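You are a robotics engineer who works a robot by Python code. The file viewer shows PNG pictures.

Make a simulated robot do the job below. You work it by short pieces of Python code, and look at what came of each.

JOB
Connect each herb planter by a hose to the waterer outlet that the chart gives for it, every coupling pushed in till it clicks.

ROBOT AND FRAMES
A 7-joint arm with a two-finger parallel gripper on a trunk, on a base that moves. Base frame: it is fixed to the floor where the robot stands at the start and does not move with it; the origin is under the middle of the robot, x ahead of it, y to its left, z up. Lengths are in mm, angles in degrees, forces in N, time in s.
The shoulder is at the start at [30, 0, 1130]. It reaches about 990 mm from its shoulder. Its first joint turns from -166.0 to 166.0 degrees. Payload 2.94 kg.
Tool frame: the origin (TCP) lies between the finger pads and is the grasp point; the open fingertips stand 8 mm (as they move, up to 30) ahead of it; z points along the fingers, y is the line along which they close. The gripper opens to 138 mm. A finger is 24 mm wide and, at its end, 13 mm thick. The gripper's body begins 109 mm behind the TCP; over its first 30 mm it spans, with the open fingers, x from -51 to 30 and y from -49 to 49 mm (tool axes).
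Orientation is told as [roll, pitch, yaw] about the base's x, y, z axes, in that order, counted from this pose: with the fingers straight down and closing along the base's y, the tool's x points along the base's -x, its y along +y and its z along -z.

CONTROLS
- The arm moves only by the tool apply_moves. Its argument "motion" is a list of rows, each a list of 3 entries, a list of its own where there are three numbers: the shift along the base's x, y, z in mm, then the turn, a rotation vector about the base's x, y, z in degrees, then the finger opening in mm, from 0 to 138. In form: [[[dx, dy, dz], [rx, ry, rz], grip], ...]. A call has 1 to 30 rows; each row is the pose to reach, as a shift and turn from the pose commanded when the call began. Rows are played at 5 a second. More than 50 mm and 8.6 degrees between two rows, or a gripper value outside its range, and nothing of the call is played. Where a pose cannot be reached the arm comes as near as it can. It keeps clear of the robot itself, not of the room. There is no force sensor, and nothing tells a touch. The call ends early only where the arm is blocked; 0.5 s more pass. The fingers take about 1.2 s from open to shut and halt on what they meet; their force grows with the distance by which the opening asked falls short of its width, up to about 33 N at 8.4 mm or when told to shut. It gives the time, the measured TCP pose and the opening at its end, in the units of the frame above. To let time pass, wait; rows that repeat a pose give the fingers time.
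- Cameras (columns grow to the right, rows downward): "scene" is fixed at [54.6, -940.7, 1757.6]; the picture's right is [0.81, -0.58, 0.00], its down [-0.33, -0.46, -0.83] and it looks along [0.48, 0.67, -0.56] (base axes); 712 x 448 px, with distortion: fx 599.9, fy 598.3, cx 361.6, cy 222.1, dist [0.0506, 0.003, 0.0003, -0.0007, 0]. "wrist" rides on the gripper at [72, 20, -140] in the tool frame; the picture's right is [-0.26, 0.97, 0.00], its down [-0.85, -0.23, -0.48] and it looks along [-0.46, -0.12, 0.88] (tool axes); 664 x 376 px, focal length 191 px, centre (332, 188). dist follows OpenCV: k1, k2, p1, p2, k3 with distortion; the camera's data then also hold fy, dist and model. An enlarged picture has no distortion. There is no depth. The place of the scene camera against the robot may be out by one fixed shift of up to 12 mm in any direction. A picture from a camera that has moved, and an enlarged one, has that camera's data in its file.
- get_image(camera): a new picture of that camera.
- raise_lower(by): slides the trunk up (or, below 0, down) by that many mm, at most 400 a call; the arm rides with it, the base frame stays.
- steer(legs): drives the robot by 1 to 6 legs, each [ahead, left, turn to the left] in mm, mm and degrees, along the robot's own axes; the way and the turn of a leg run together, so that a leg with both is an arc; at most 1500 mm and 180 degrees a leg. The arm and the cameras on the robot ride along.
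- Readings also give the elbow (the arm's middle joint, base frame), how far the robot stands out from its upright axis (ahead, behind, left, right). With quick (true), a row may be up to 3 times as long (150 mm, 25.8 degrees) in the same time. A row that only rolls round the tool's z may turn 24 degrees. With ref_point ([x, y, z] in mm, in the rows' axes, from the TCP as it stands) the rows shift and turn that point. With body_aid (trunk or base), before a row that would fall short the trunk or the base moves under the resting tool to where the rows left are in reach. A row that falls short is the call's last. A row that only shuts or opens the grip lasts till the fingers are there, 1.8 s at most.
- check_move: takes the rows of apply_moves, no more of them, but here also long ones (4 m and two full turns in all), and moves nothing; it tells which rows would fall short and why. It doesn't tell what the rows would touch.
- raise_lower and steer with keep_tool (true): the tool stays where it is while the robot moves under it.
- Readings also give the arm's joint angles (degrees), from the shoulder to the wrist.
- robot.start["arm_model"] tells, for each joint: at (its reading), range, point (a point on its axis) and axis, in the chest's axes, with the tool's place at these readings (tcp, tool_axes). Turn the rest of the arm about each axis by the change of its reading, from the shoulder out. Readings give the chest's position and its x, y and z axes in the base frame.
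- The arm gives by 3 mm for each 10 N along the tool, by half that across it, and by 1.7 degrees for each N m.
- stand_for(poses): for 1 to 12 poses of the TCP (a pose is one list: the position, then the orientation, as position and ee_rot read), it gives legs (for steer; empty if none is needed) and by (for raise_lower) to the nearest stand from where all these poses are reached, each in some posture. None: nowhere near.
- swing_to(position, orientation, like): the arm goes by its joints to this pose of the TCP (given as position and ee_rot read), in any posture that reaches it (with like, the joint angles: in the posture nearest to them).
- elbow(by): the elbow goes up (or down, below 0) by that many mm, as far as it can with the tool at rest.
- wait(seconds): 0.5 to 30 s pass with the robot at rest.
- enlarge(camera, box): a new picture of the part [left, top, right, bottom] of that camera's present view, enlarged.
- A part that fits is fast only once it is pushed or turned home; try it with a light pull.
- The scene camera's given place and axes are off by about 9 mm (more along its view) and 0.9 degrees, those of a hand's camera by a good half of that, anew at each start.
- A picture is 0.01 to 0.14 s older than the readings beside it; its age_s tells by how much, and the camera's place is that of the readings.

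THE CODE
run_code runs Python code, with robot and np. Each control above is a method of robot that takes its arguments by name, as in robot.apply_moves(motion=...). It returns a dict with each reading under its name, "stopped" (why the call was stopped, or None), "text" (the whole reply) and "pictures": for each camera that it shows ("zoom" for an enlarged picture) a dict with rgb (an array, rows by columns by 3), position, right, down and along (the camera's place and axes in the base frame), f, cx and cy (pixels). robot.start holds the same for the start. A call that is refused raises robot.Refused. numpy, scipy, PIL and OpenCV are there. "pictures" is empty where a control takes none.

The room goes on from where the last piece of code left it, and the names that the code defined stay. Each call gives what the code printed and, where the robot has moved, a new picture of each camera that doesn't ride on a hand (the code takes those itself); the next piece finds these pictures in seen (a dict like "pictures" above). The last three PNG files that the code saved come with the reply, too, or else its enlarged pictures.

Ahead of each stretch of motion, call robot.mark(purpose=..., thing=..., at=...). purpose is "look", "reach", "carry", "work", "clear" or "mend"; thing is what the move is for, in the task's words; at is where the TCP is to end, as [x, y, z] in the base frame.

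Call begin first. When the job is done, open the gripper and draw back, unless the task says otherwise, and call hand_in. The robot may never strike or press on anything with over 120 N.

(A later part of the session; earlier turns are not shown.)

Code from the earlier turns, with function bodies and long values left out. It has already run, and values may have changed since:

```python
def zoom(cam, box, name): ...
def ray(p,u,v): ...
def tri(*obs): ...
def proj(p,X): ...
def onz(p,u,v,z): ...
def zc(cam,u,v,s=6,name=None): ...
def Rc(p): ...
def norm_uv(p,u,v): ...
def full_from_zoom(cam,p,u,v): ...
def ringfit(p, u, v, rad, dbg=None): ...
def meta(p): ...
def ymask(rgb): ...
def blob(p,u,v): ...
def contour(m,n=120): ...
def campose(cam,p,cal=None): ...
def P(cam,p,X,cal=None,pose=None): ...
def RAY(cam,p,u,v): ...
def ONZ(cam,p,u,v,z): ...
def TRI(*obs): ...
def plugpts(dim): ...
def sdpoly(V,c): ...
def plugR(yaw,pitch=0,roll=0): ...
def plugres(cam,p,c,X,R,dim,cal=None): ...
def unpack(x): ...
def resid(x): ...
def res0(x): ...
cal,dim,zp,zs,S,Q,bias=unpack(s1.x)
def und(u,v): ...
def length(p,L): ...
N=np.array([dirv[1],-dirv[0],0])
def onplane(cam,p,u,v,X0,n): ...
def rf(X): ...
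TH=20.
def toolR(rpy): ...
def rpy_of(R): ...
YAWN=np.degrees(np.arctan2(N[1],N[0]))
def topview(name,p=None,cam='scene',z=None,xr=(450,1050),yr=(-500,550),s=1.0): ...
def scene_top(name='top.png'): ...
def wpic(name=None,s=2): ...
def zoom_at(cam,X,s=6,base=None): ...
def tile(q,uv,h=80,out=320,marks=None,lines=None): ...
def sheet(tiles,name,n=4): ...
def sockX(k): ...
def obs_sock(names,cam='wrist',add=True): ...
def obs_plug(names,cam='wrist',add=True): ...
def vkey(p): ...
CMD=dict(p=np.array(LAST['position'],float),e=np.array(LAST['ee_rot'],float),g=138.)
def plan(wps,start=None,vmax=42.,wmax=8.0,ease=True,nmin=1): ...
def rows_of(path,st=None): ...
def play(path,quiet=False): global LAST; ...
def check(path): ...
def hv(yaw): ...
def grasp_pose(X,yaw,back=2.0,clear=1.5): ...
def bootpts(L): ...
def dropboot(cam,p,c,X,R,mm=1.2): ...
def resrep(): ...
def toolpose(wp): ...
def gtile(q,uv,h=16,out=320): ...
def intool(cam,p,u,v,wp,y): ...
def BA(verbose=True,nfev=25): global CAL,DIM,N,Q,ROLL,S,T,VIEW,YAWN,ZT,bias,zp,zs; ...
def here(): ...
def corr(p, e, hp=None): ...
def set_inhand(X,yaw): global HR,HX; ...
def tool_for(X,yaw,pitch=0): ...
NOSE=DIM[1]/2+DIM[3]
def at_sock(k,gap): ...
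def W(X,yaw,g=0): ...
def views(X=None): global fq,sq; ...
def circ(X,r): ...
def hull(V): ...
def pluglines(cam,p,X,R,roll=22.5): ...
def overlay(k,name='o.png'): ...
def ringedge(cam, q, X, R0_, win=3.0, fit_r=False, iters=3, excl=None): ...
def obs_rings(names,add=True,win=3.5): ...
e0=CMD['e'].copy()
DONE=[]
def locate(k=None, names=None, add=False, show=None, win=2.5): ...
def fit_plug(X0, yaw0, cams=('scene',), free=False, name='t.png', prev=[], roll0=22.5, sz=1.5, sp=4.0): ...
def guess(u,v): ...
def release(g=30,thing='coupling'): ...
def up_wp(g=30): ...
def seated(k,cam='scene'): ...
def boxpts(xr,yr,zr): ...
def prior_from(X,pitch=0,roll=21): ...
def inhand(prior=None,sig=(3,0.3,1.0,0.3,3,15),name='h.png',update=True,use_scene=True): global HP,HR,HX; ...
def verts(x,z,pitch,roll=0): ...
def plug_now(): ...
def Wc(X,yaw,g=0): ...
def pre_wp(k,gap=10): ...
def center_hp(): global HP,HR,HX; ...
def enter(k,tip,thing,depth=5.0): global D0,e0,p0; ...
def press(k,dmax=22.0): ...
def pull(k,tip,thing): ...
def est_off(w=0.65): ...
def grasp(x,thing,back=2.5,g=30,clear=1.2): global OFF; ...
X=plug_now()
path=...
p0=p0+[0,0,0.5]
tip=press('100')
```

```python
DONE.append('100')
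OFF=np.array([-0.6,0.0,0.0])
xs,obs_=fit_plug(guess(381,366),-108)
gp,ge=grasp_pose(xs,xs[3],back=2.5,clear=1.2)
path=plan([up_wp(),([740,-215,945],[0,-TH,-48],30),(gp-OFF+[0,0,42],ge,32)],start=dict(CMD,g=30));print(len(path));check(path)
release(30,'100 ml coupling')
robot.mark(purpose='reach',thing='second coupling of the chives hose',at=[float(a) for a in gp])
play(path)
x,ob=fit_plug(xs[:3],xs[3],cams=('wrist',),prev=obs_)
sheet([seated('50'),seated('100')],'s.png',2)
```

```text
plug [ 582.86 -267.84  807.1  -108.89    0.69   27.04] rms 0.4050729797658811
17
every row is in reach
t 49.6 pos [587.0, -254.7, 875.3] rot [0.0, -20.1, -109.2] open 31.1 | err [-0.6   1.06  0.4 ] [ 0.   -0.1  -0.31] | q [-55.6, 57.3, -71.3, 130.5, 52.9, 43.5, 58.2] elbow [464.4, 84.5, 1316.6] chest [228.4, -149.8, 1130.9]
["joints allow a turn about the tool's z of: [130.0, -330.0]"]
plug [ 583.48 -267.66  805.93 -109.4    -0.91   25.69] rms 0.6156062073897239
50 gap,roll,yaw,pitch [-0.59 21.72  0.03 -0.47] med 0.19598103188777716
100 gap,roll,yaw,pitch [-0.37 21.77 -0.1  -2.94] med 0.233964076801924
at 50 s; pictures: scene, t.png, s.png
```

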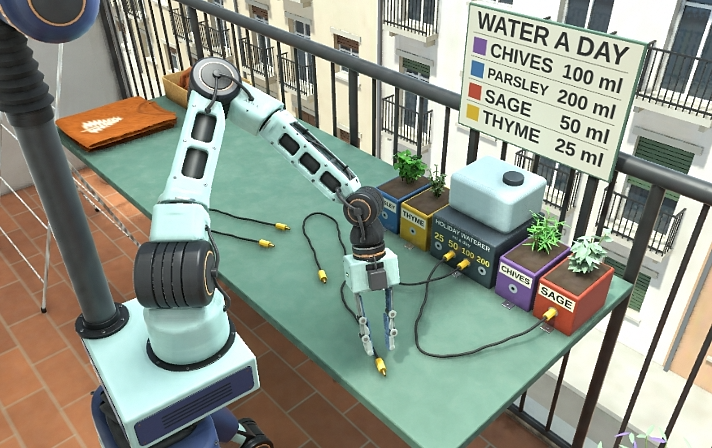

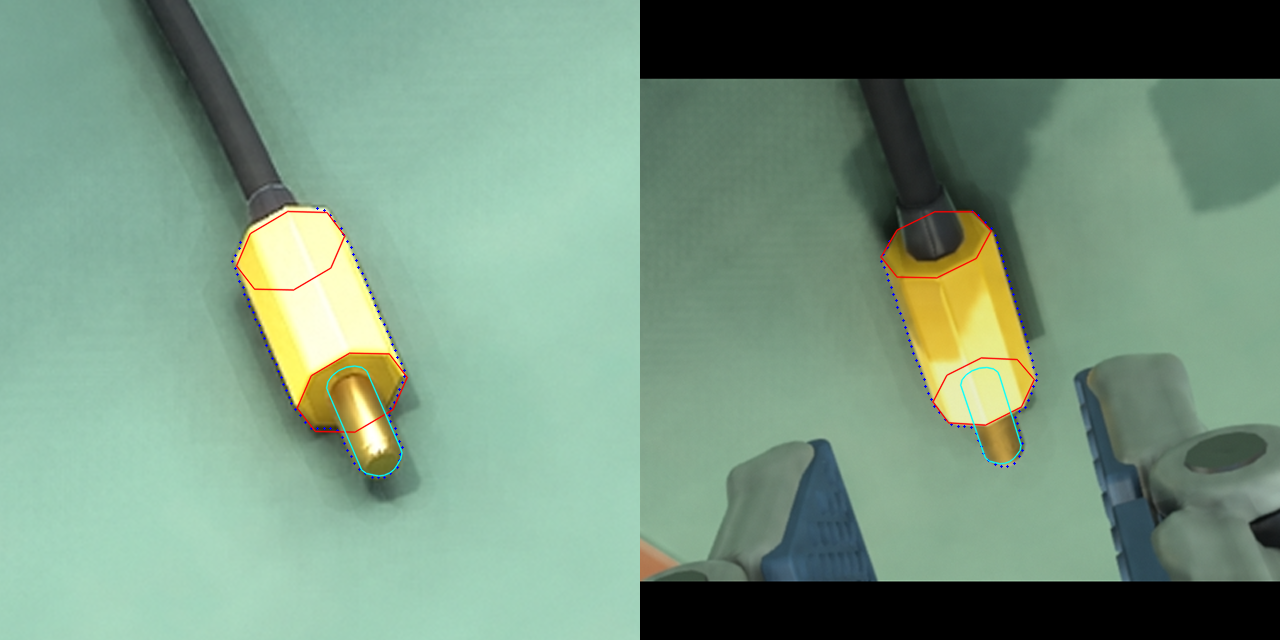

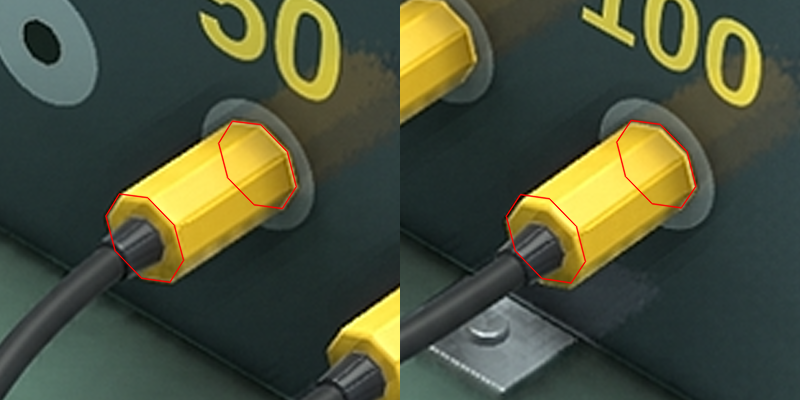

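```python
def grasp(x,thing,back=2.5,clear=1.2,scene=True):
    global OFF
    OFF=est_off();gp,ge=grasp_pose(x,x[3],back=back,clear=clear);ge[2]=CMD['e'][2]+((ge[2]-CMD['e'][2]+180)%360-180);cp=gp-OFF
    robot.mark(purpose='reach',thing=thing,at=[float(a) for a in gp])
    path=plan([(cp,ge,CMD['g'])],vmax=22)
    play(np.vstack([path,[np.r_[cp,ge,0]]]))
    OFF=(OFF+est_off(0.8))/2
    pr=prior_from(np.r_[x[:2],zp+13.7*np.sin(np.radians(max(x[4],0)))],x[4])
    inhand(pr,sig=(2,0.4,0.3,0.2,1.0,15),use_scene=scene);center_hp()
x=(x+xs)/2
grasp(x,'second coupling of the chives hose')
```

```text
offset [-0.51  0.82 -0.3 ] cam [-0.34  1.46 -1.02]
t 51.3 pos [589.2, -255.2, 832.1] rot [0.0, -20.2, -109.1] open 16.1 | err [ 1.33  1.31 -1.1 ] [ 0.   -0.2   0.05] | q [-51.5, 60.1, -64.3, 129.8, 58.6, 39.0, 56.0] elbow [482.0, 83.7, 1294.4] chest [230.5, -148.1, 1129.5]
["joints allow a turn about the tool's z of: [130.0, -330.0]"]
offset [ 0.95  0.79 -0.57] cam [ 1.34  0.67 -0.17]
inhand [-3.3   0.33 28.7   0.01 -0.27 24.23] prior [-3.4   0.   28.64  0.   -0.11 21.  ] scene shift [-1.46 -0.08 -0.08] rms 0.38884362008075957 [83, 80]
at 51 s; pictures: scene, h.png
```

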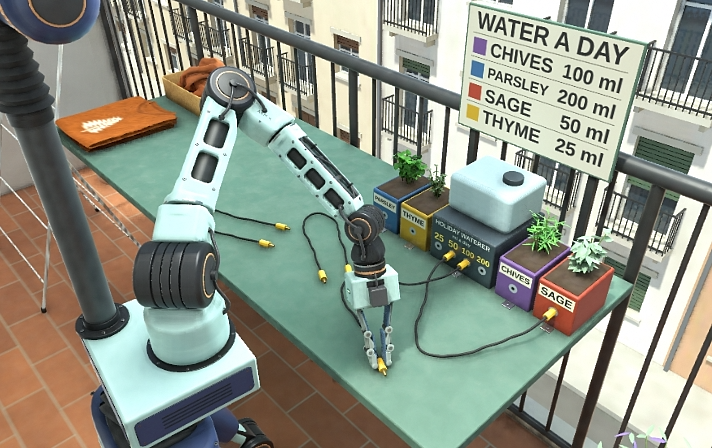

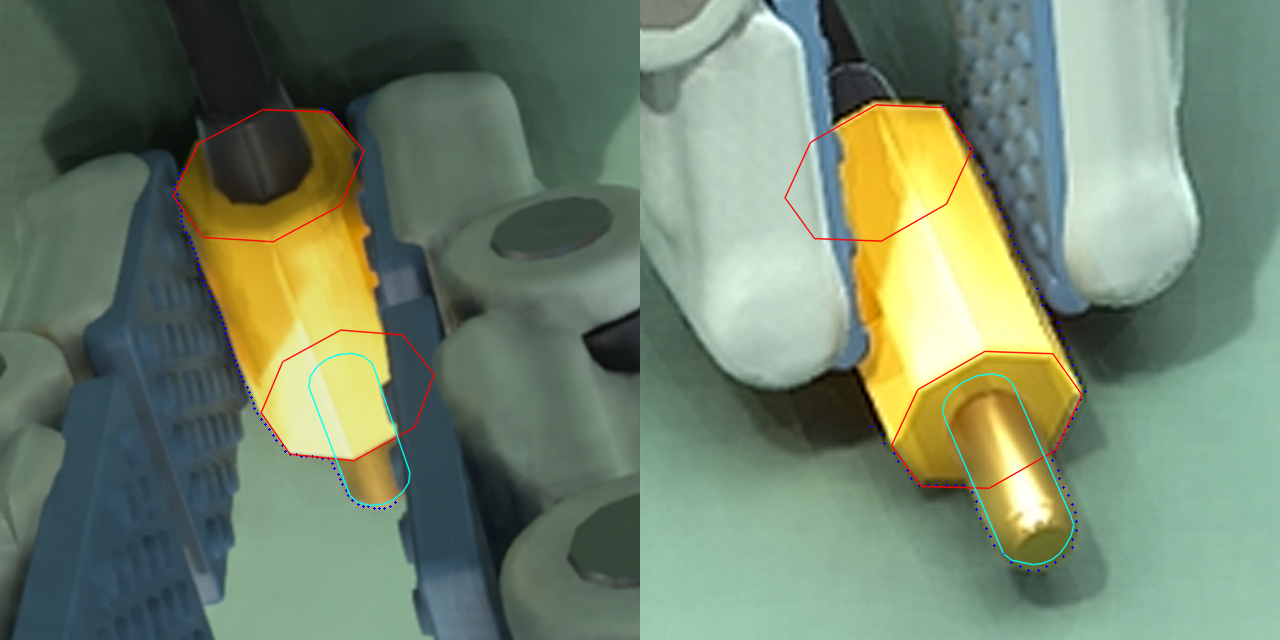

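```python
OFF=np.array([-1.0,0.2,-0.3])
X=plug_now()
path=plan([Wc(X+[3,-4,40],-105),Wc([665,-300,890],-62),Wc([775,-310,888],-14),Wc(sockX('chives')-N*(NOSE+48)+[0,-2,9],YAWN-1),pre_wp('chives')],vmax=36,wmax=7.5);print(len(path));check(path)
robot.mark(purpose='carry',thing='second coupling of the chives hose, to the chives planter',at=[float(a) for a in path[-1,:3]])
play(path)
inhand(sig=(0.7,0.4,0.3,0.2,1,10),use_scene=False,update=False);tip=locate('chives',add=True);overlay('chives')
```

```text
19
every row is in reach
t 55.9 pos [896.6, -295.8, 869.6] rot [-0.1, -19.7, 7.0] open 16.1 | err [ 2.1   0.71 -0.39] [-0.1   0.03  0.17] | q [1.5, 50.5, -21.8, 85.3, 43.9, 34.7, -54.6] elbow [558.9, -172.1, 1334.7] chest [230.5, -148.1, 1129.6]
["joints allow a turn about the tool's z of: [240.0, -190.0]"]
inhand [-3.23  0.28 28.74 -0.06 -0.11 31.58] prior [-3.3   0.   28.7   0.   -0.27 24.23] scene shift [0. 0. 0.] rms 0.5855338547323207 [88]
  25 [-1.25  0.4 ] 88;  200 [-1.2   0.56] 90;  chives [-1.1   0.63] 45;
view noise [ 0.84 -0.5   0.09  0.04  0.03  0.02] res [-0.13  0.2   0.36 -0.3   0.1  -0.2 ] 
tool-cmd (N,T,z) [ 1.55  1.74 -0.55] rpy [ -0.01 -19.65   7.01]
TIP along,side,up [-7.52  1.54 -0.31] axis side,up deg [ 0.18 -0.08]
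tip along,side,up [-7.4   0.47  0.15] axis side,up deg [ 0.17 -0.05]
at 56 s; pictures: scene, h.png, o.png
```

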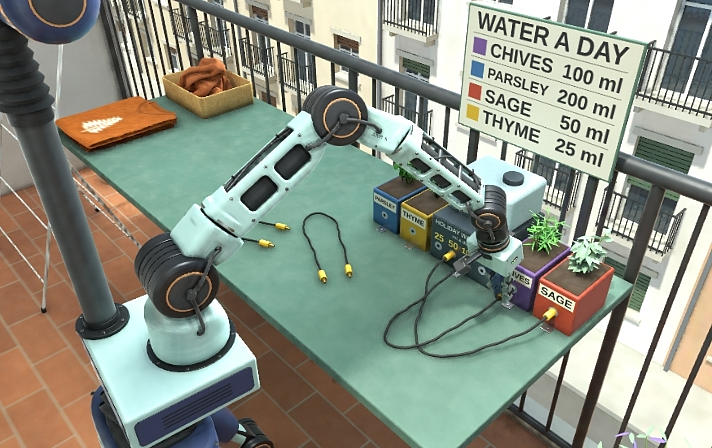

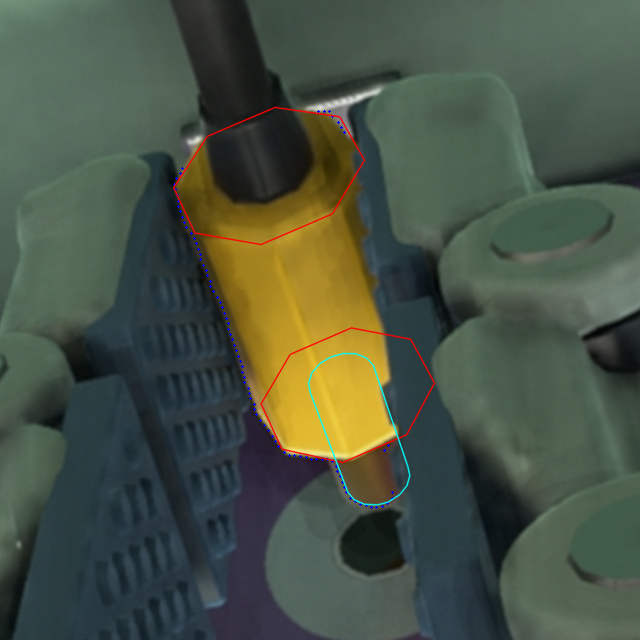

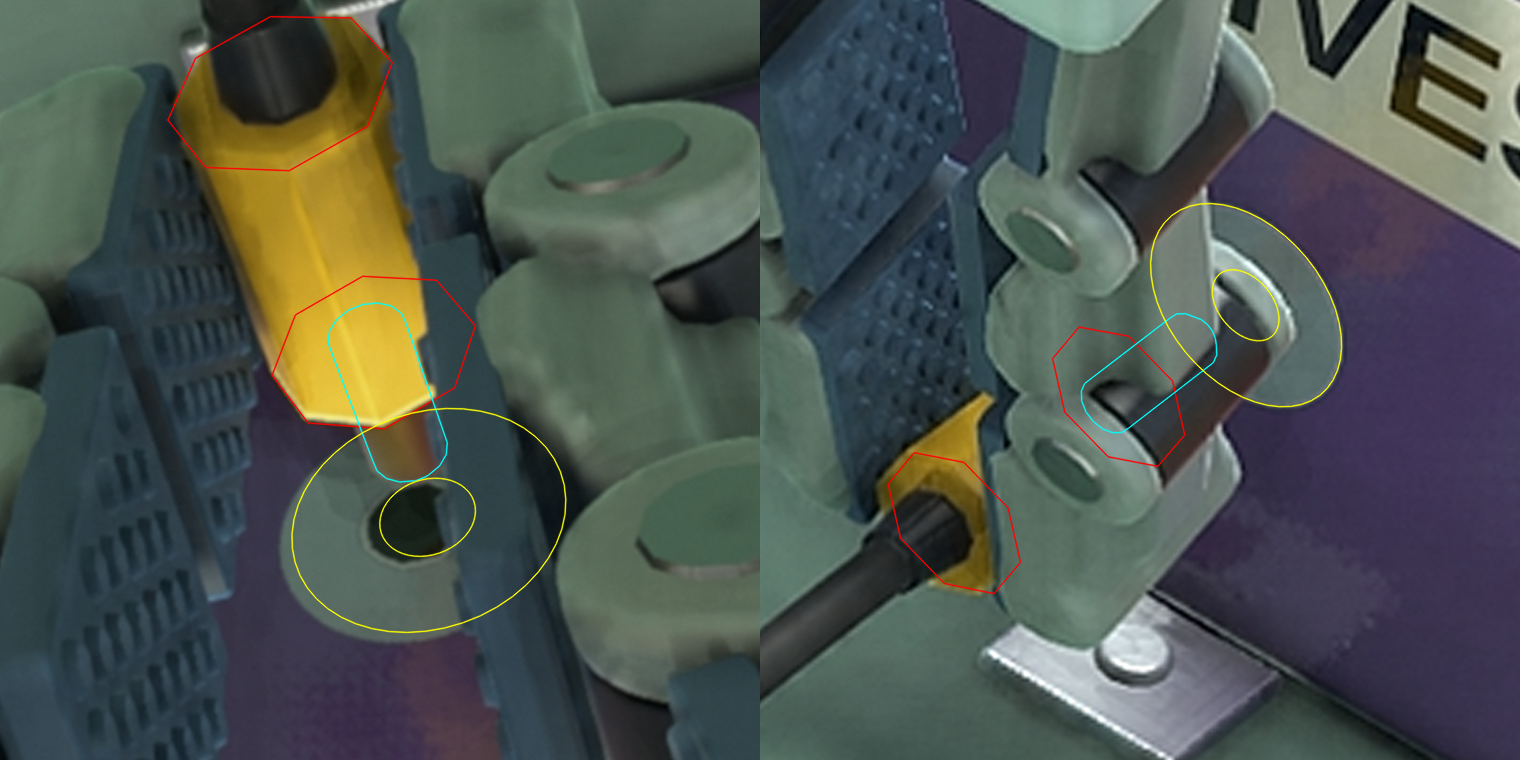

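```python
tip=enter('chives',tip,'second coupling of the chives hose, push into the chives planter')
```

```text
t 57.0 pos [907.2, -295.4, 869.6] rot [0.0, -19.4, 7.2] open 16.1 | err [ 0.09  1.15 -0.7 ] [0.   0.33 0.37] | q [1.3, 52.0, -22.3, 82.3, 43.3, 36.3, -53.0] elbow [563.1, -169.3, 1324.0] chest [230.2, -148.0, 1129.7]
["joints allow a turn about the tool's z of: [240.0, -190.0]"]
  25 [1.32 0.75] 64;  200 [0.74 0.75] 88;  chives [0.64 0.95] 35;
view noise [-0.26 -0.35  0.74  0.02 -0.11  0.  ] res [-0.44  0.08  0.17  0.04 -0.05 -0.44] 
tool-cmd (N,T,z) [-0.91  1.59 -0.46] rpy [ -0.   -19.46   7.06]
TIP along,side,up [ 2.46 -0.11 -0.04] axis side,up deg [ 0.24 -0.27]
tip along,side,up [2.35 0.56 0.84] axis side,up deg [ 0.32 -0.22]
at 57 s; pictures: scene, o.png
```

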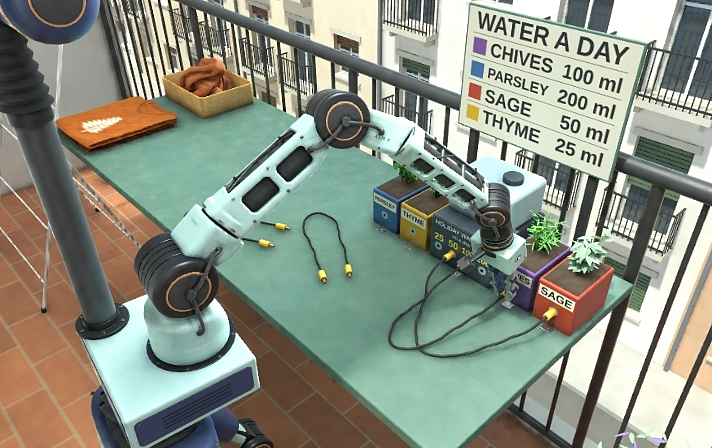

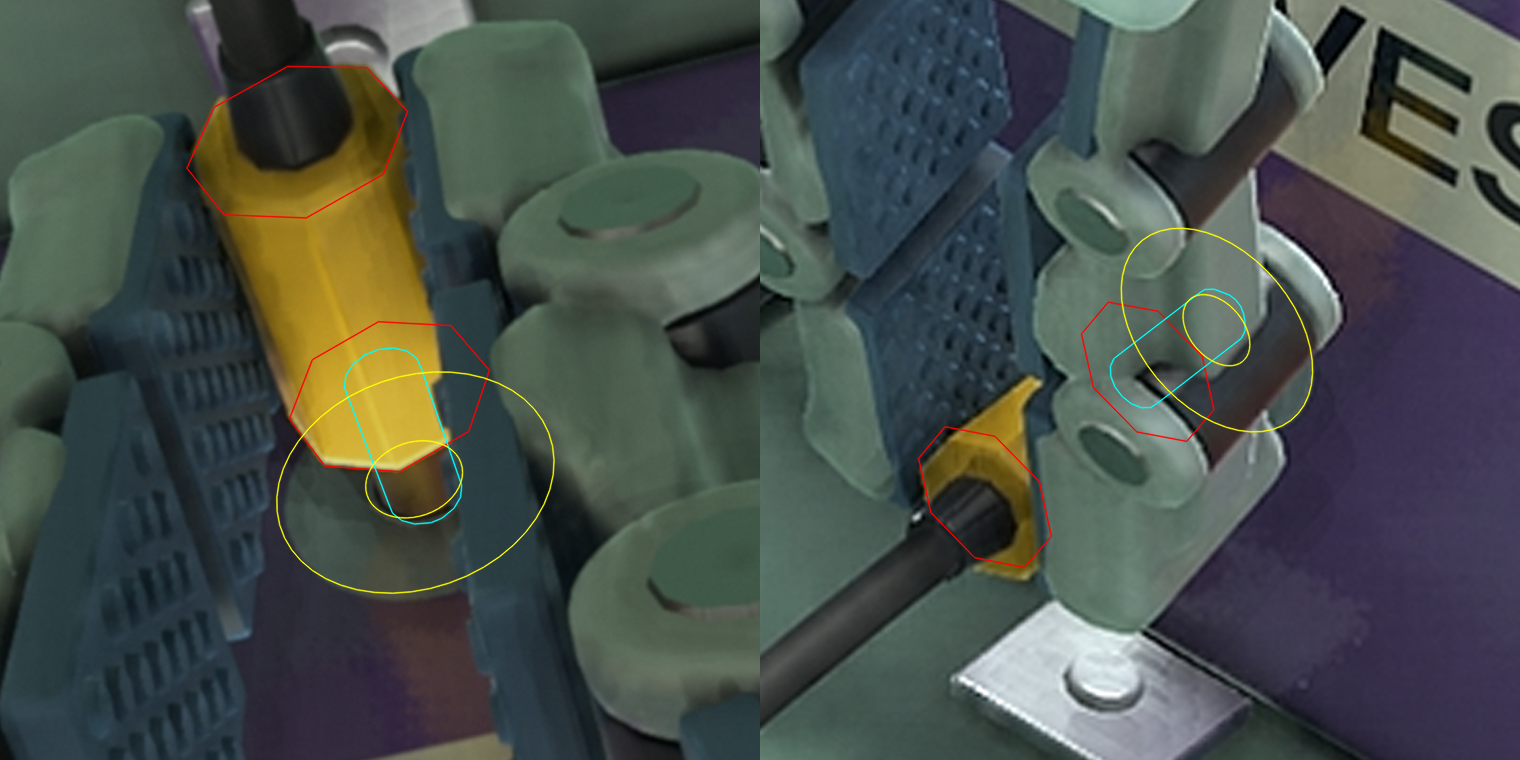

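```python
def press(k,dmax=22.3):
    play([np.r_[p0+N*d+[0,0,0.2*w],e0+[0,-1.2*w,0],0] for d,w in ((9,0.35),(13,0.6),(17,0.9),(20,1),(dmax,1))])
    out=locate(k);overlay(k);return out
tip=press('chives',22.8)
if tip[0]>13.2: t2=pull('chives',tip,'chives coupling, light pull to check')
scene_top()
```

```text
t 58.1 pos [916.8, -295.0, 870.7] rot [0.4, -19.9, 6.8] open 16.1 | err [-7.98 -0.56  0.2 ] [ 0.4   1.03 -0.03] | q [1.6, 53.6, -22.2, 79.4, 43.0, 37.4, -51.6] elbow [566.1, -169.0, 1318.8] chest [228.3, -149.3, 1130.1]
["joints allow a turn about the tool's z of: [230.0, -180.0]"]
  25 [0.34 1.23] 89;  200 [0.78 1.07] 90;  chives [ 1.99 -3.23] 19;
view noise [-0.88 -0.36  0.14  0.03 -0.06 -0.05] res [ 0.01 -0.15 -0.27  0.03] 
tool-cmd (N,T,z) [-7.35  1.51 -1.19] rpy [  0.42 -19.84   6.78]
TIP along,side,up [13.99 -0.1  -0.31] axis side,up deg [0.1  0.12]
tip along,side,up [14.44  0.85  0.25] axis side,up deg [0.1  0.16]
t 58.8 pos [916.6, -295.0, 870.9] rot [0.1, -20.4, 7.1] open 16.1 | err [4.04 0.9  0.6 ] [ 0.1  -0.67  0.27] | q [1.7, 52.7, -21.7, 80.9, 43.3, 36.0, -52.7] elbow [562.7, -170.5, 1326.6] chest [230.2, -148.2, 1130.0]
["joints allow a turn about the tool's z of: [240.0, -180.0]"]
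  25 [-0.51  0.89] 90;  200 [-0.45  1.3 ] 90;  chives [ 1.62 -1.95] 15;
view noise [ 0.11 -0.76  0.19  0.06 -0.03  0.05] res [-0.04  0.45  0.09 -0.78] 
tool-cmd (N,T,z) [ 4.67  1.46 -0.5 ] rpy [ -0.03 -20.33   7.06]
TIP along,side,up [13.91 -0.25  0.53] axis side,up deg [0.22 0.61]
moved back by 0.07577016083323684
at 59 s; pictures: scene, o.png, top.png
```

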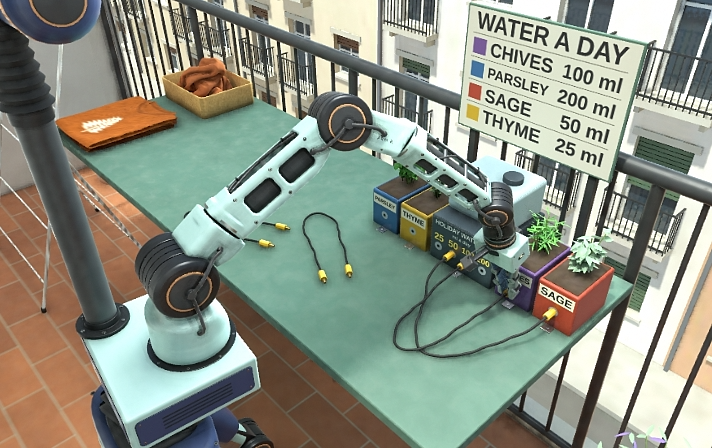

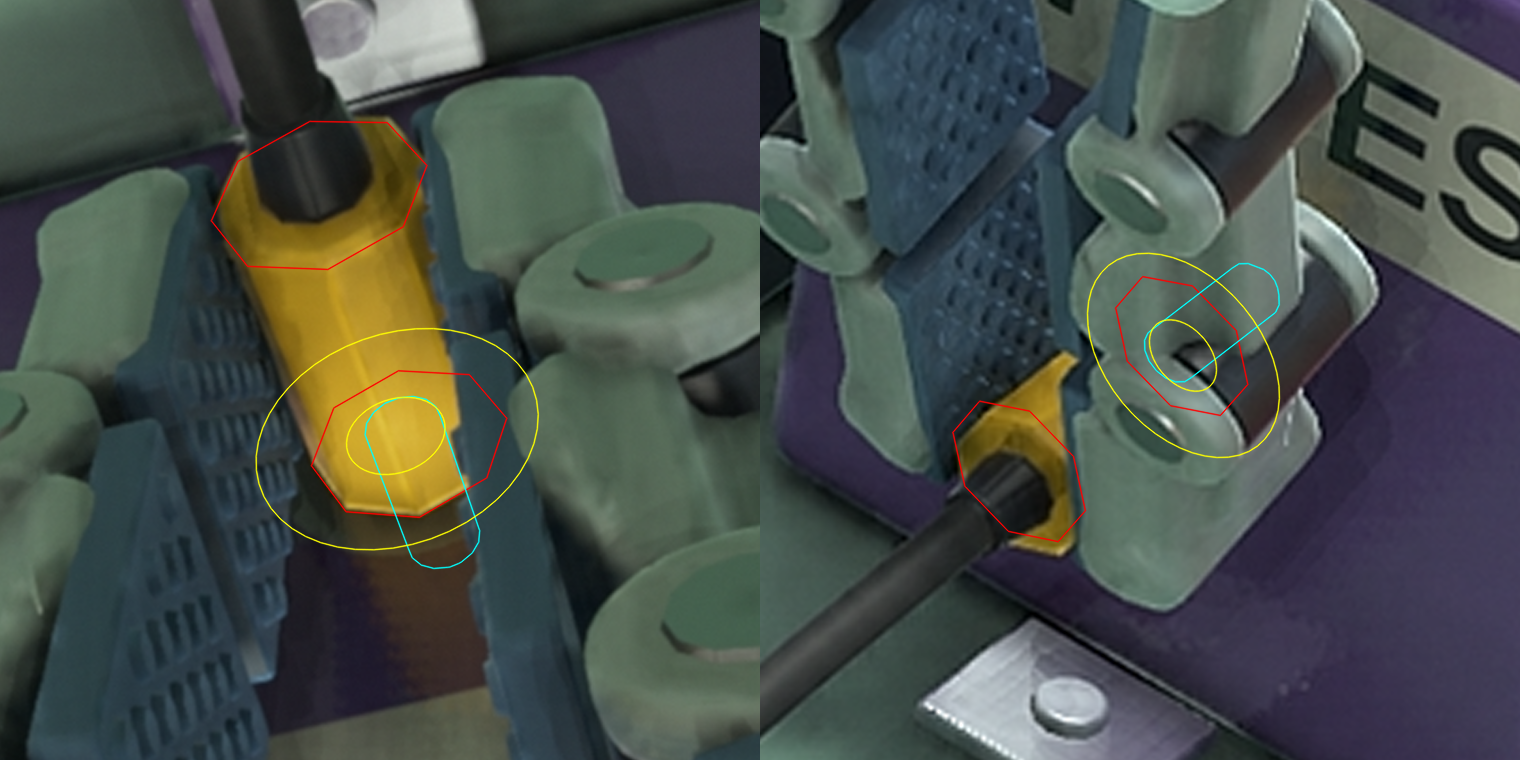

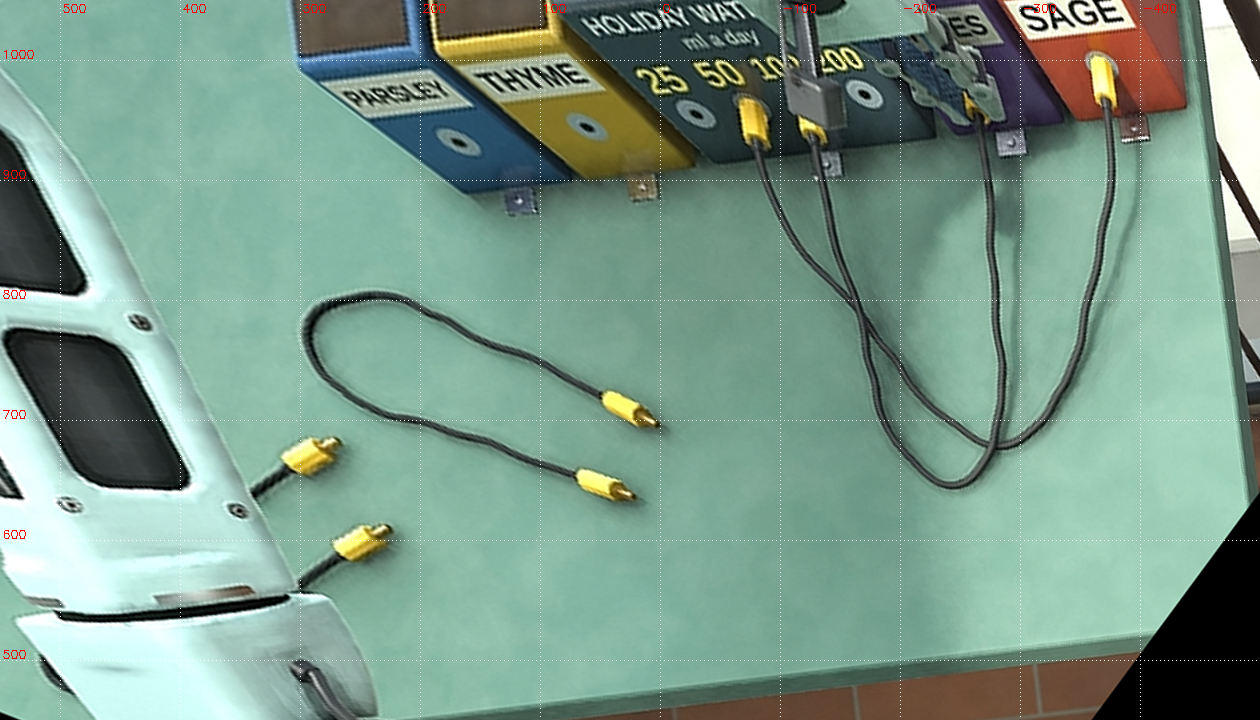

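```python
DONE.append('chives')
OFF=np.array([0.2,0.8,-0.3])
xs,obs_=fit_plug(guess(349,271),-118)
gp,ge=grasp_pose(xs,xs[3],back=2.5,clear=1.2)
path=plan([up_wp(),([795,-150,950],[0,-TH,-52],30),(gp-OFF+[0,0,42],ge,32)],start=dict(CMD,g=30));print(len(path));check(path)
release(30,'chives coupling')
robot.mark(purpose='reach',thing='first coupling of the thyme hose',at=[float(a) for a in gp])
play(path)
x,ob=fit_plug(xs[:3],xs[3],cams=('wrist',),prev=obs_)
sheet([seated('chives'),seated('100')],'s.png',2)
```

```text
plug [ 706.69   22.59  807.06 -117.49    0.15   24.14] rms 0.338739239858215
18
every row is in reach
t 64.0 pos [714.3, 31.8, 874.8] rot [0.0, -20.0, -117.3] open 31.5 | err [ 1.92 -1.31 -0.4 ] [0.   0.   0.19] | q [-66.7, 70.0, -67.0, 86.7, 47.4, 76.1, 111.4] elbow [424.3, 155.2, 1240.5] chest [229.1, -149.7, 1129.1]
["joints allow a turn about the tool's z of: [70.0, -350.0]"]
plug [ 706.7    22.62  807.03 -117.55   -0.21   22.08] rms 0.33925113094869624
chives gap,roll,yaw,pitch [-0.61 25.08  0.1  -1.68] med 0.23352875491365943
100 gap,roll,yaw,pitch [-0.31 21.61 -0.14 -2.62] med 0.22766952937821883
at 64 s; pictures: scene, t.png, s.png
```

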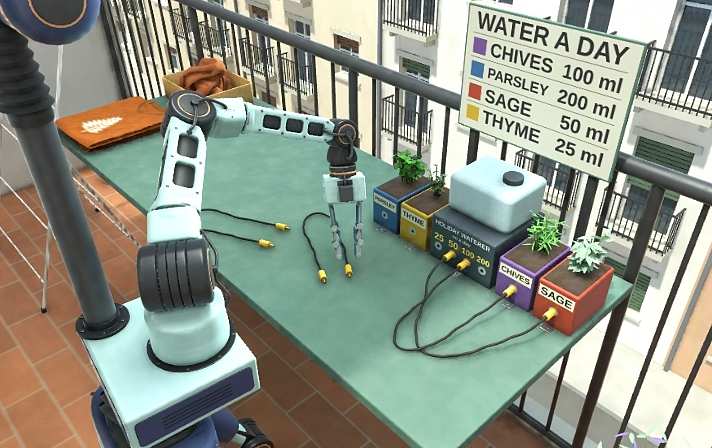

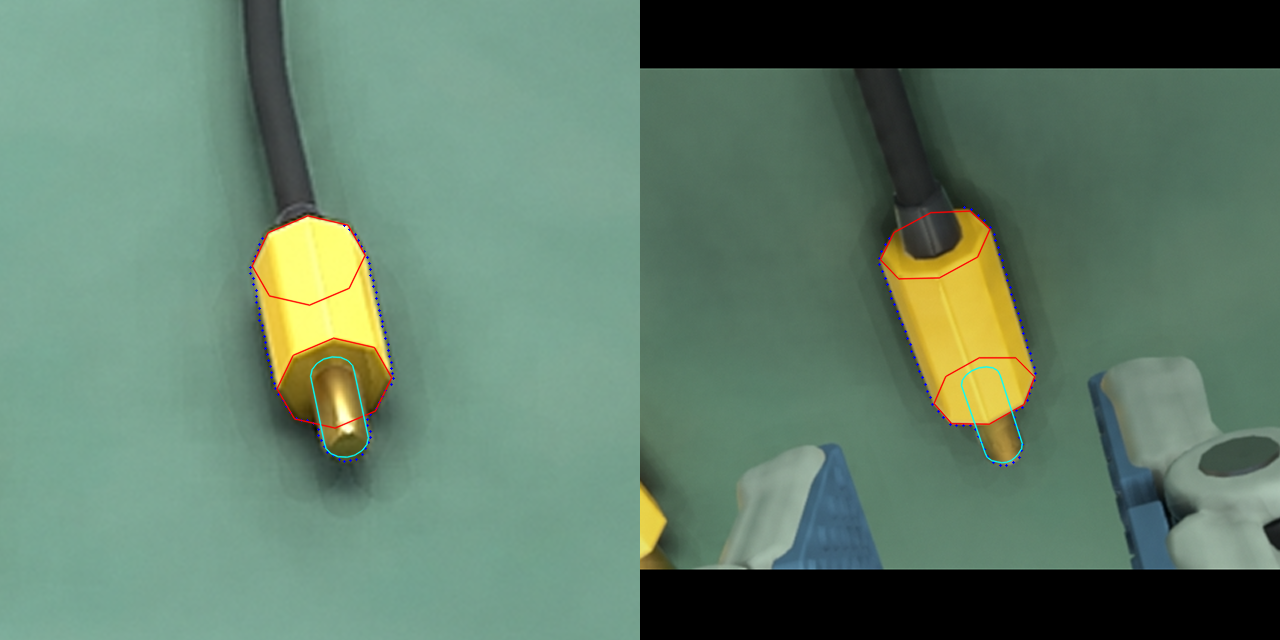

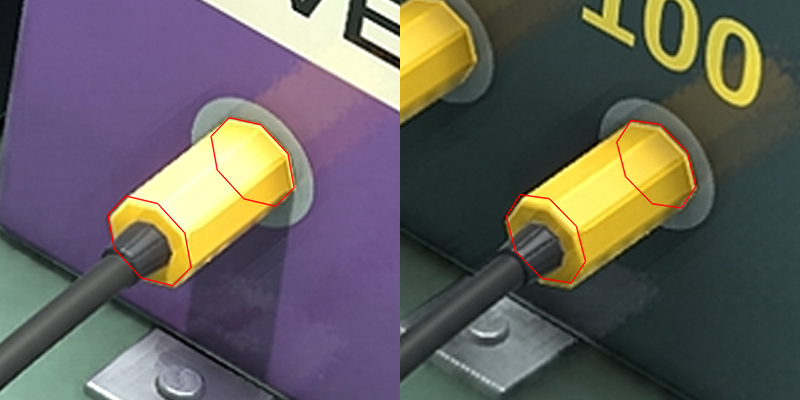

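```python
x=(x+xs)/2
grasp(x,'first coupling of the thyme hose')
```

```text
offset [ 0.71 -0.35 -0.25] cam [ 0.9   0.23 -0.04]
t 65.7 pos [712.2, 33.6, 834.1] rot [0.0, -20.1, -117.3] open 16.0 | err [ 0.31 -0.67  0.96] [ 0.   -0.1   0.22] | q [-66.3, 73.9, -64.8, 86.6, 50.6, 73.2, 111.5] elbow [430.7, 155.6, 1216.8] chest [228.9, -149.4, 1130.0]
["joints allow a turn about the tool's z of: [70.0, -350.0]"]
offset [-0.   -0.41  0.25] cam [-0.02 -0.36 -0.19]
inhand [-2.3   0.31 28.86 -0.33 -0.67 28.43] prior [-2.87  0.   28.85  0.   -0.03 21.  ] scene shift [-1.19  0.94  0.08] rms 0.3620459615330443 [84, 61]
at 66 s; pictures: scene, h.png
```

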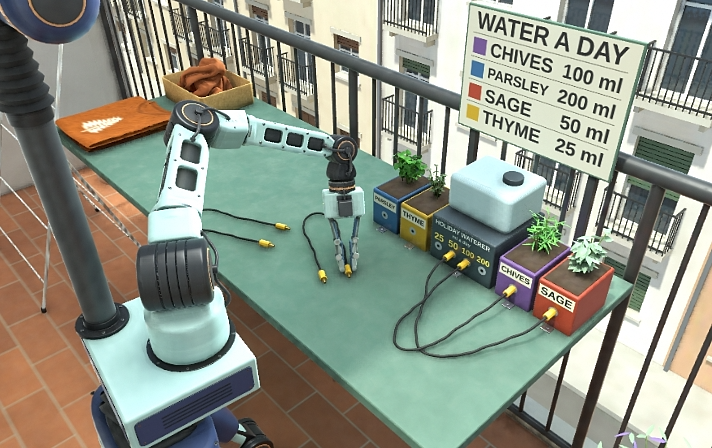

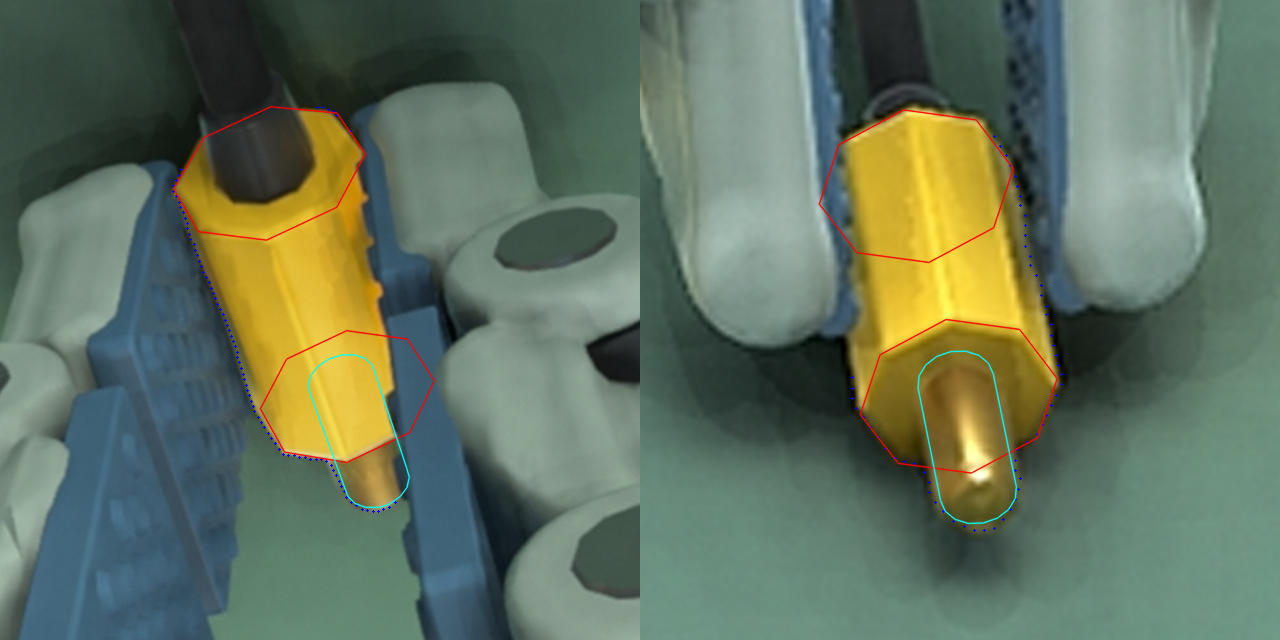

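```python
OFF=np.array([0.0,0.8,-0.3])
X=plug_now()
path=plan([Wc(X+[0,-8,35],-110),Wc([745,-12,875],-60),Wc(sockX('thyme')-N*(NOSE+50)+[0,-3,14],YAWN-6),pre_wp('thyme')],vmax=36,wmax=7.5);print(len(path));check(path)
robot.mark(purpose='carry',thing='first coupling of the thyme hose, to the thyme planter',at=[float(a) for a in path[-1,:3]])
play(path)
tip=locate('thyme',add=True,show='t.png');overlay('thyme')
```

```text
19
every row is in reach
t 70.1 pos [856.2, 10.2, 870.9] rot [0.3, -19.4, 6.6] open 16.0 | err [-1.53 -0.49  0.34] [ 0.3  -0.07 -0.23] | q [-36.4, 47.1, -27.9, 95.2, 38.2, 26.5, -19.3] elbow [497.4, 5.8, 1353.6] chest [230.6, -148.7, 1128.8]
["joints allow a turn about the tool's z of: [210.0, -230.0]"]
  parsley [ 0.15 -0.51] 90;  thyme [ 0.35 -0.52] 41;  25 [ 0.69 -0.5 ] 89;  200 [ 1.29 -0.56] 85;
view noise [-0.12  0.26 -0.88 -0.04 -0.06  0.  ] res [ 0.13  0.05  0.15 -0.01 -0.08 -0.07 -0.23  0.15] 
tool-cmd (N,T,z) [-1.75  0.66 -0.21] rpy [  0.32 -19.39   6.59]
TIP along,side,up [-11.82  -0.09   0.13] axis side,up deg [-0.13  0.06]
tip along,side,up [-11.37   0.24  -0.74] axis side,up deg [-0.08  0.03]
at 70 s; pictures: scene, t.png, o.png
```

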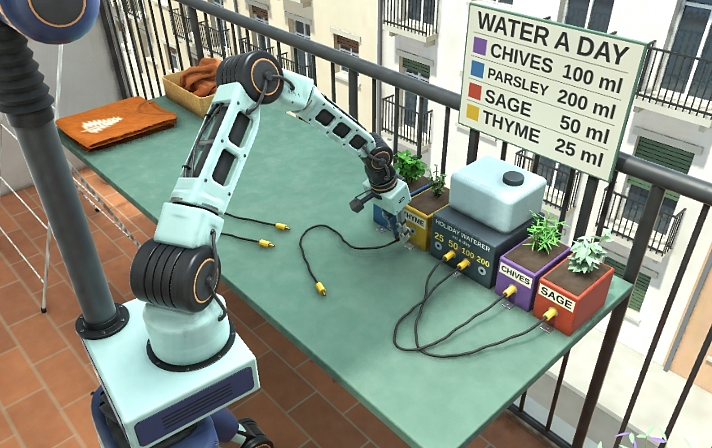

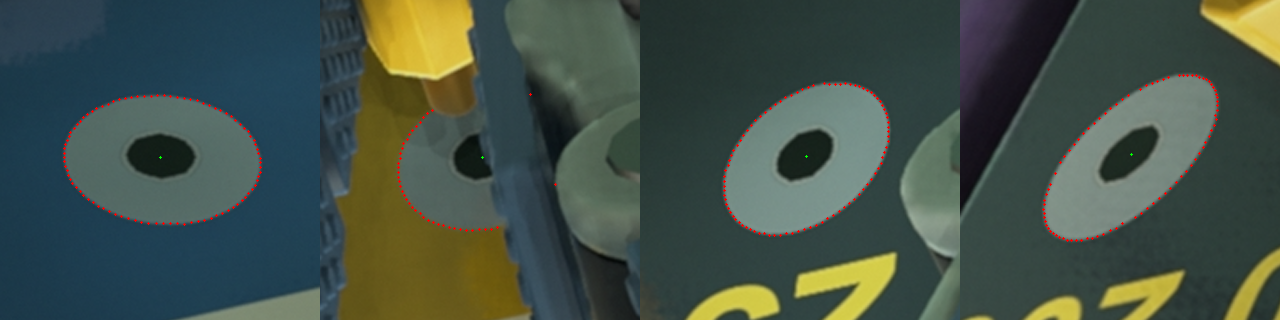

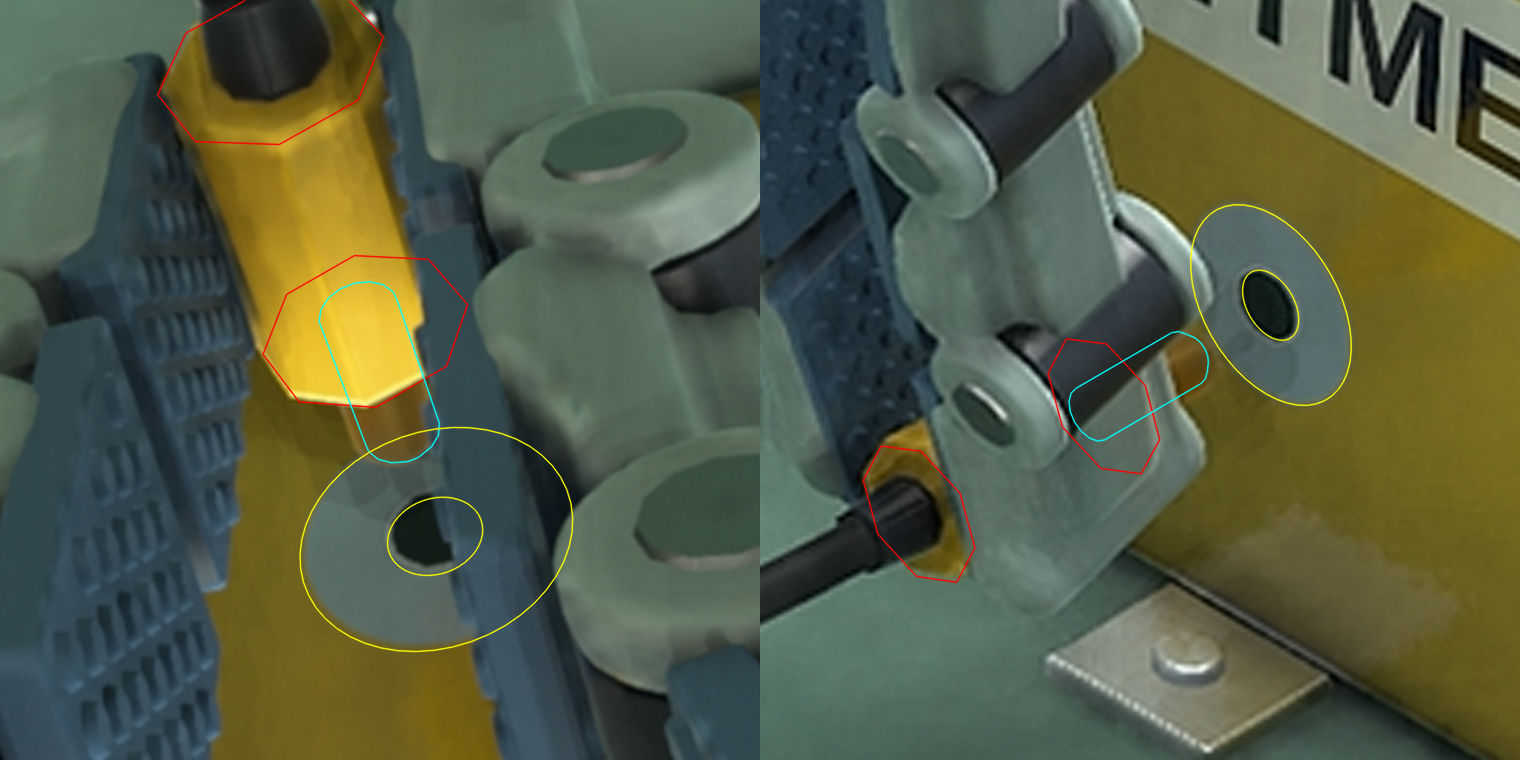

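```python
tip=enter('thyme',tip,'first coupling of the thyme hose, push into the thyme planter')
```

```text
t 71.2 pos [872.3, 13.5, 870.8] rot [0.4, -19.0, 6.6] open 16.0 | err [-2.12  0.72  0.37] [ 0.4   0.33 -0.23] | q [-35.7, 49.1, -28.4, 91.1, 37.6, 29.0, -18.1] elbow [506.9, 6.4, 1341.5] chest [230.3, -148.7, 1128.8]
["joints allow a turn about the tool's z of: [210.0, -230.0]"]
  parsley [-0.05 -0.56] 90;  thyme [ 0.29 -0.52] 33;  25 [ 0.39 -0.71] 88;  200 [ 0.46 -0.78] 84;
view noise [-0.16  0.36 -0.77 -0.03  0.   -0.02] res [ 0.34 -0.04 -0.34 -0.18 -0.36  0.26  0.11  0.04] 
tool-cmd (N,T,z) [-3.49  0.85  0.16] rpy [  0.36 -19.06   6.59]
TIP along,side,up [3.11 0.23 0.15] axis side,up deg [-0.12 -0.26]
tip along,side,up [ 3.39  0.38 -0.72] axis side,up deg [-0.14 -0.3 ]
at 71 s; pictures: scene, o.png
```

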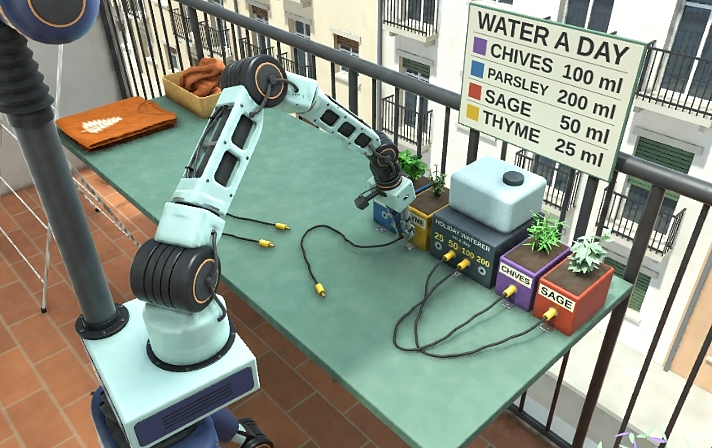

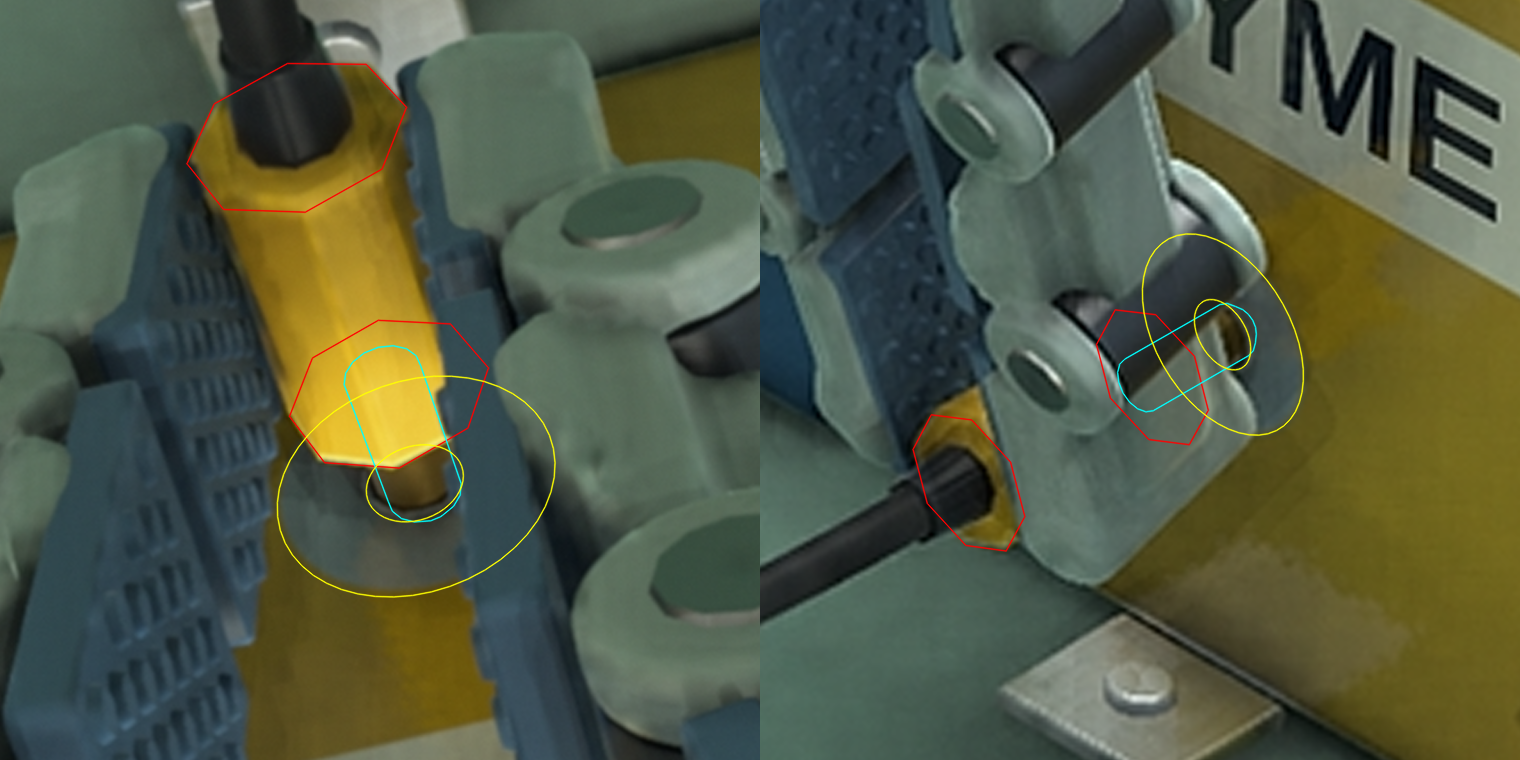

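```python
tip=press('thyme',22.5)
if tip[0]>13.2: t2=pull('thyme',tip,'thyme coupling, light pull to check')
scene_top()
```

```text
t 72.3 pos [881.4, 13.0, 870.3] rot [0.2, -19.0, 6.7] open 16.0 | err [-10.39  -1.86  -0.33] [ 0.2   1.53 -0.13] | q [-35.1, 50.8, -28.5, 88.2, 37.2, 30.4, -17.3] elbow [513.9, 10.9, 1335.7] chest [227.2, -149.7, 1129.9]
["joints allow a turn about the tool's z of: [210.0, -220.0]"]
  parsley [ 0.68 -1.  ] 85;  thyme [ 2.26 -0.62] 9;  25 [ 0.06 -1.21] 65;  200 [-1.14 -1.76] 59;
view noise [-0.17  0.68  0.08 -0.06  0.   -0.06] res [-0.01  0.04 -0.47 -0.08  0.37  0.51] 
tool-cmd (N,T,z) [-10.72   0.51  -0.97] rpy [  0.23 -19.     6.63]
TIP along,side,up [13.36 -0.17 -0.82] axis side,up deg [-0.11 -0.33]
tip along,side,up [12.76  0.2  -1.41] axis side,up deg [-0.15 -0.38]
t 73.1 pos [881.1, 13.1, 870.3] rot [-0.1, -19.6, 6.8] open 16.0 | err [ 1.86 -0.25 -0.13] [-0.1  -0.27 -0.03] | q [-35.5, 50.0, -28.5, 89.5, 37.1, 29.0, -17.4] elbow [509.5, 9.4, 1338.9] chest [229.7, -148.6, 1130.3]
["joints allow a turn about the tool's z of: [210.0, -220.0]"]
  parsley [ 0.57 -1.53] 78;  thyme [ 1.8  -0.72] 14;  25 [-0.22 -1.14] 82;  200 [-0.39 -0.92] 80;
view noise [ 0.09  0.75 -0.05 -0.06 -0.01  0.07] res [ 0.06  0.34  0.07 -0.07 -0.1  -0.06] 
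tool-cmd (N,T,z) [ 1.62  0.48 -0.78] rpy [ -0.02 -19.58   6.66]
TIP along,side,up [13.32 -0.34 -0.44] axis side,up deg [-0.17  0.25]
moved back by 0.03914006879416476
at 73 s; pictures: scene, o.png, top.png
```

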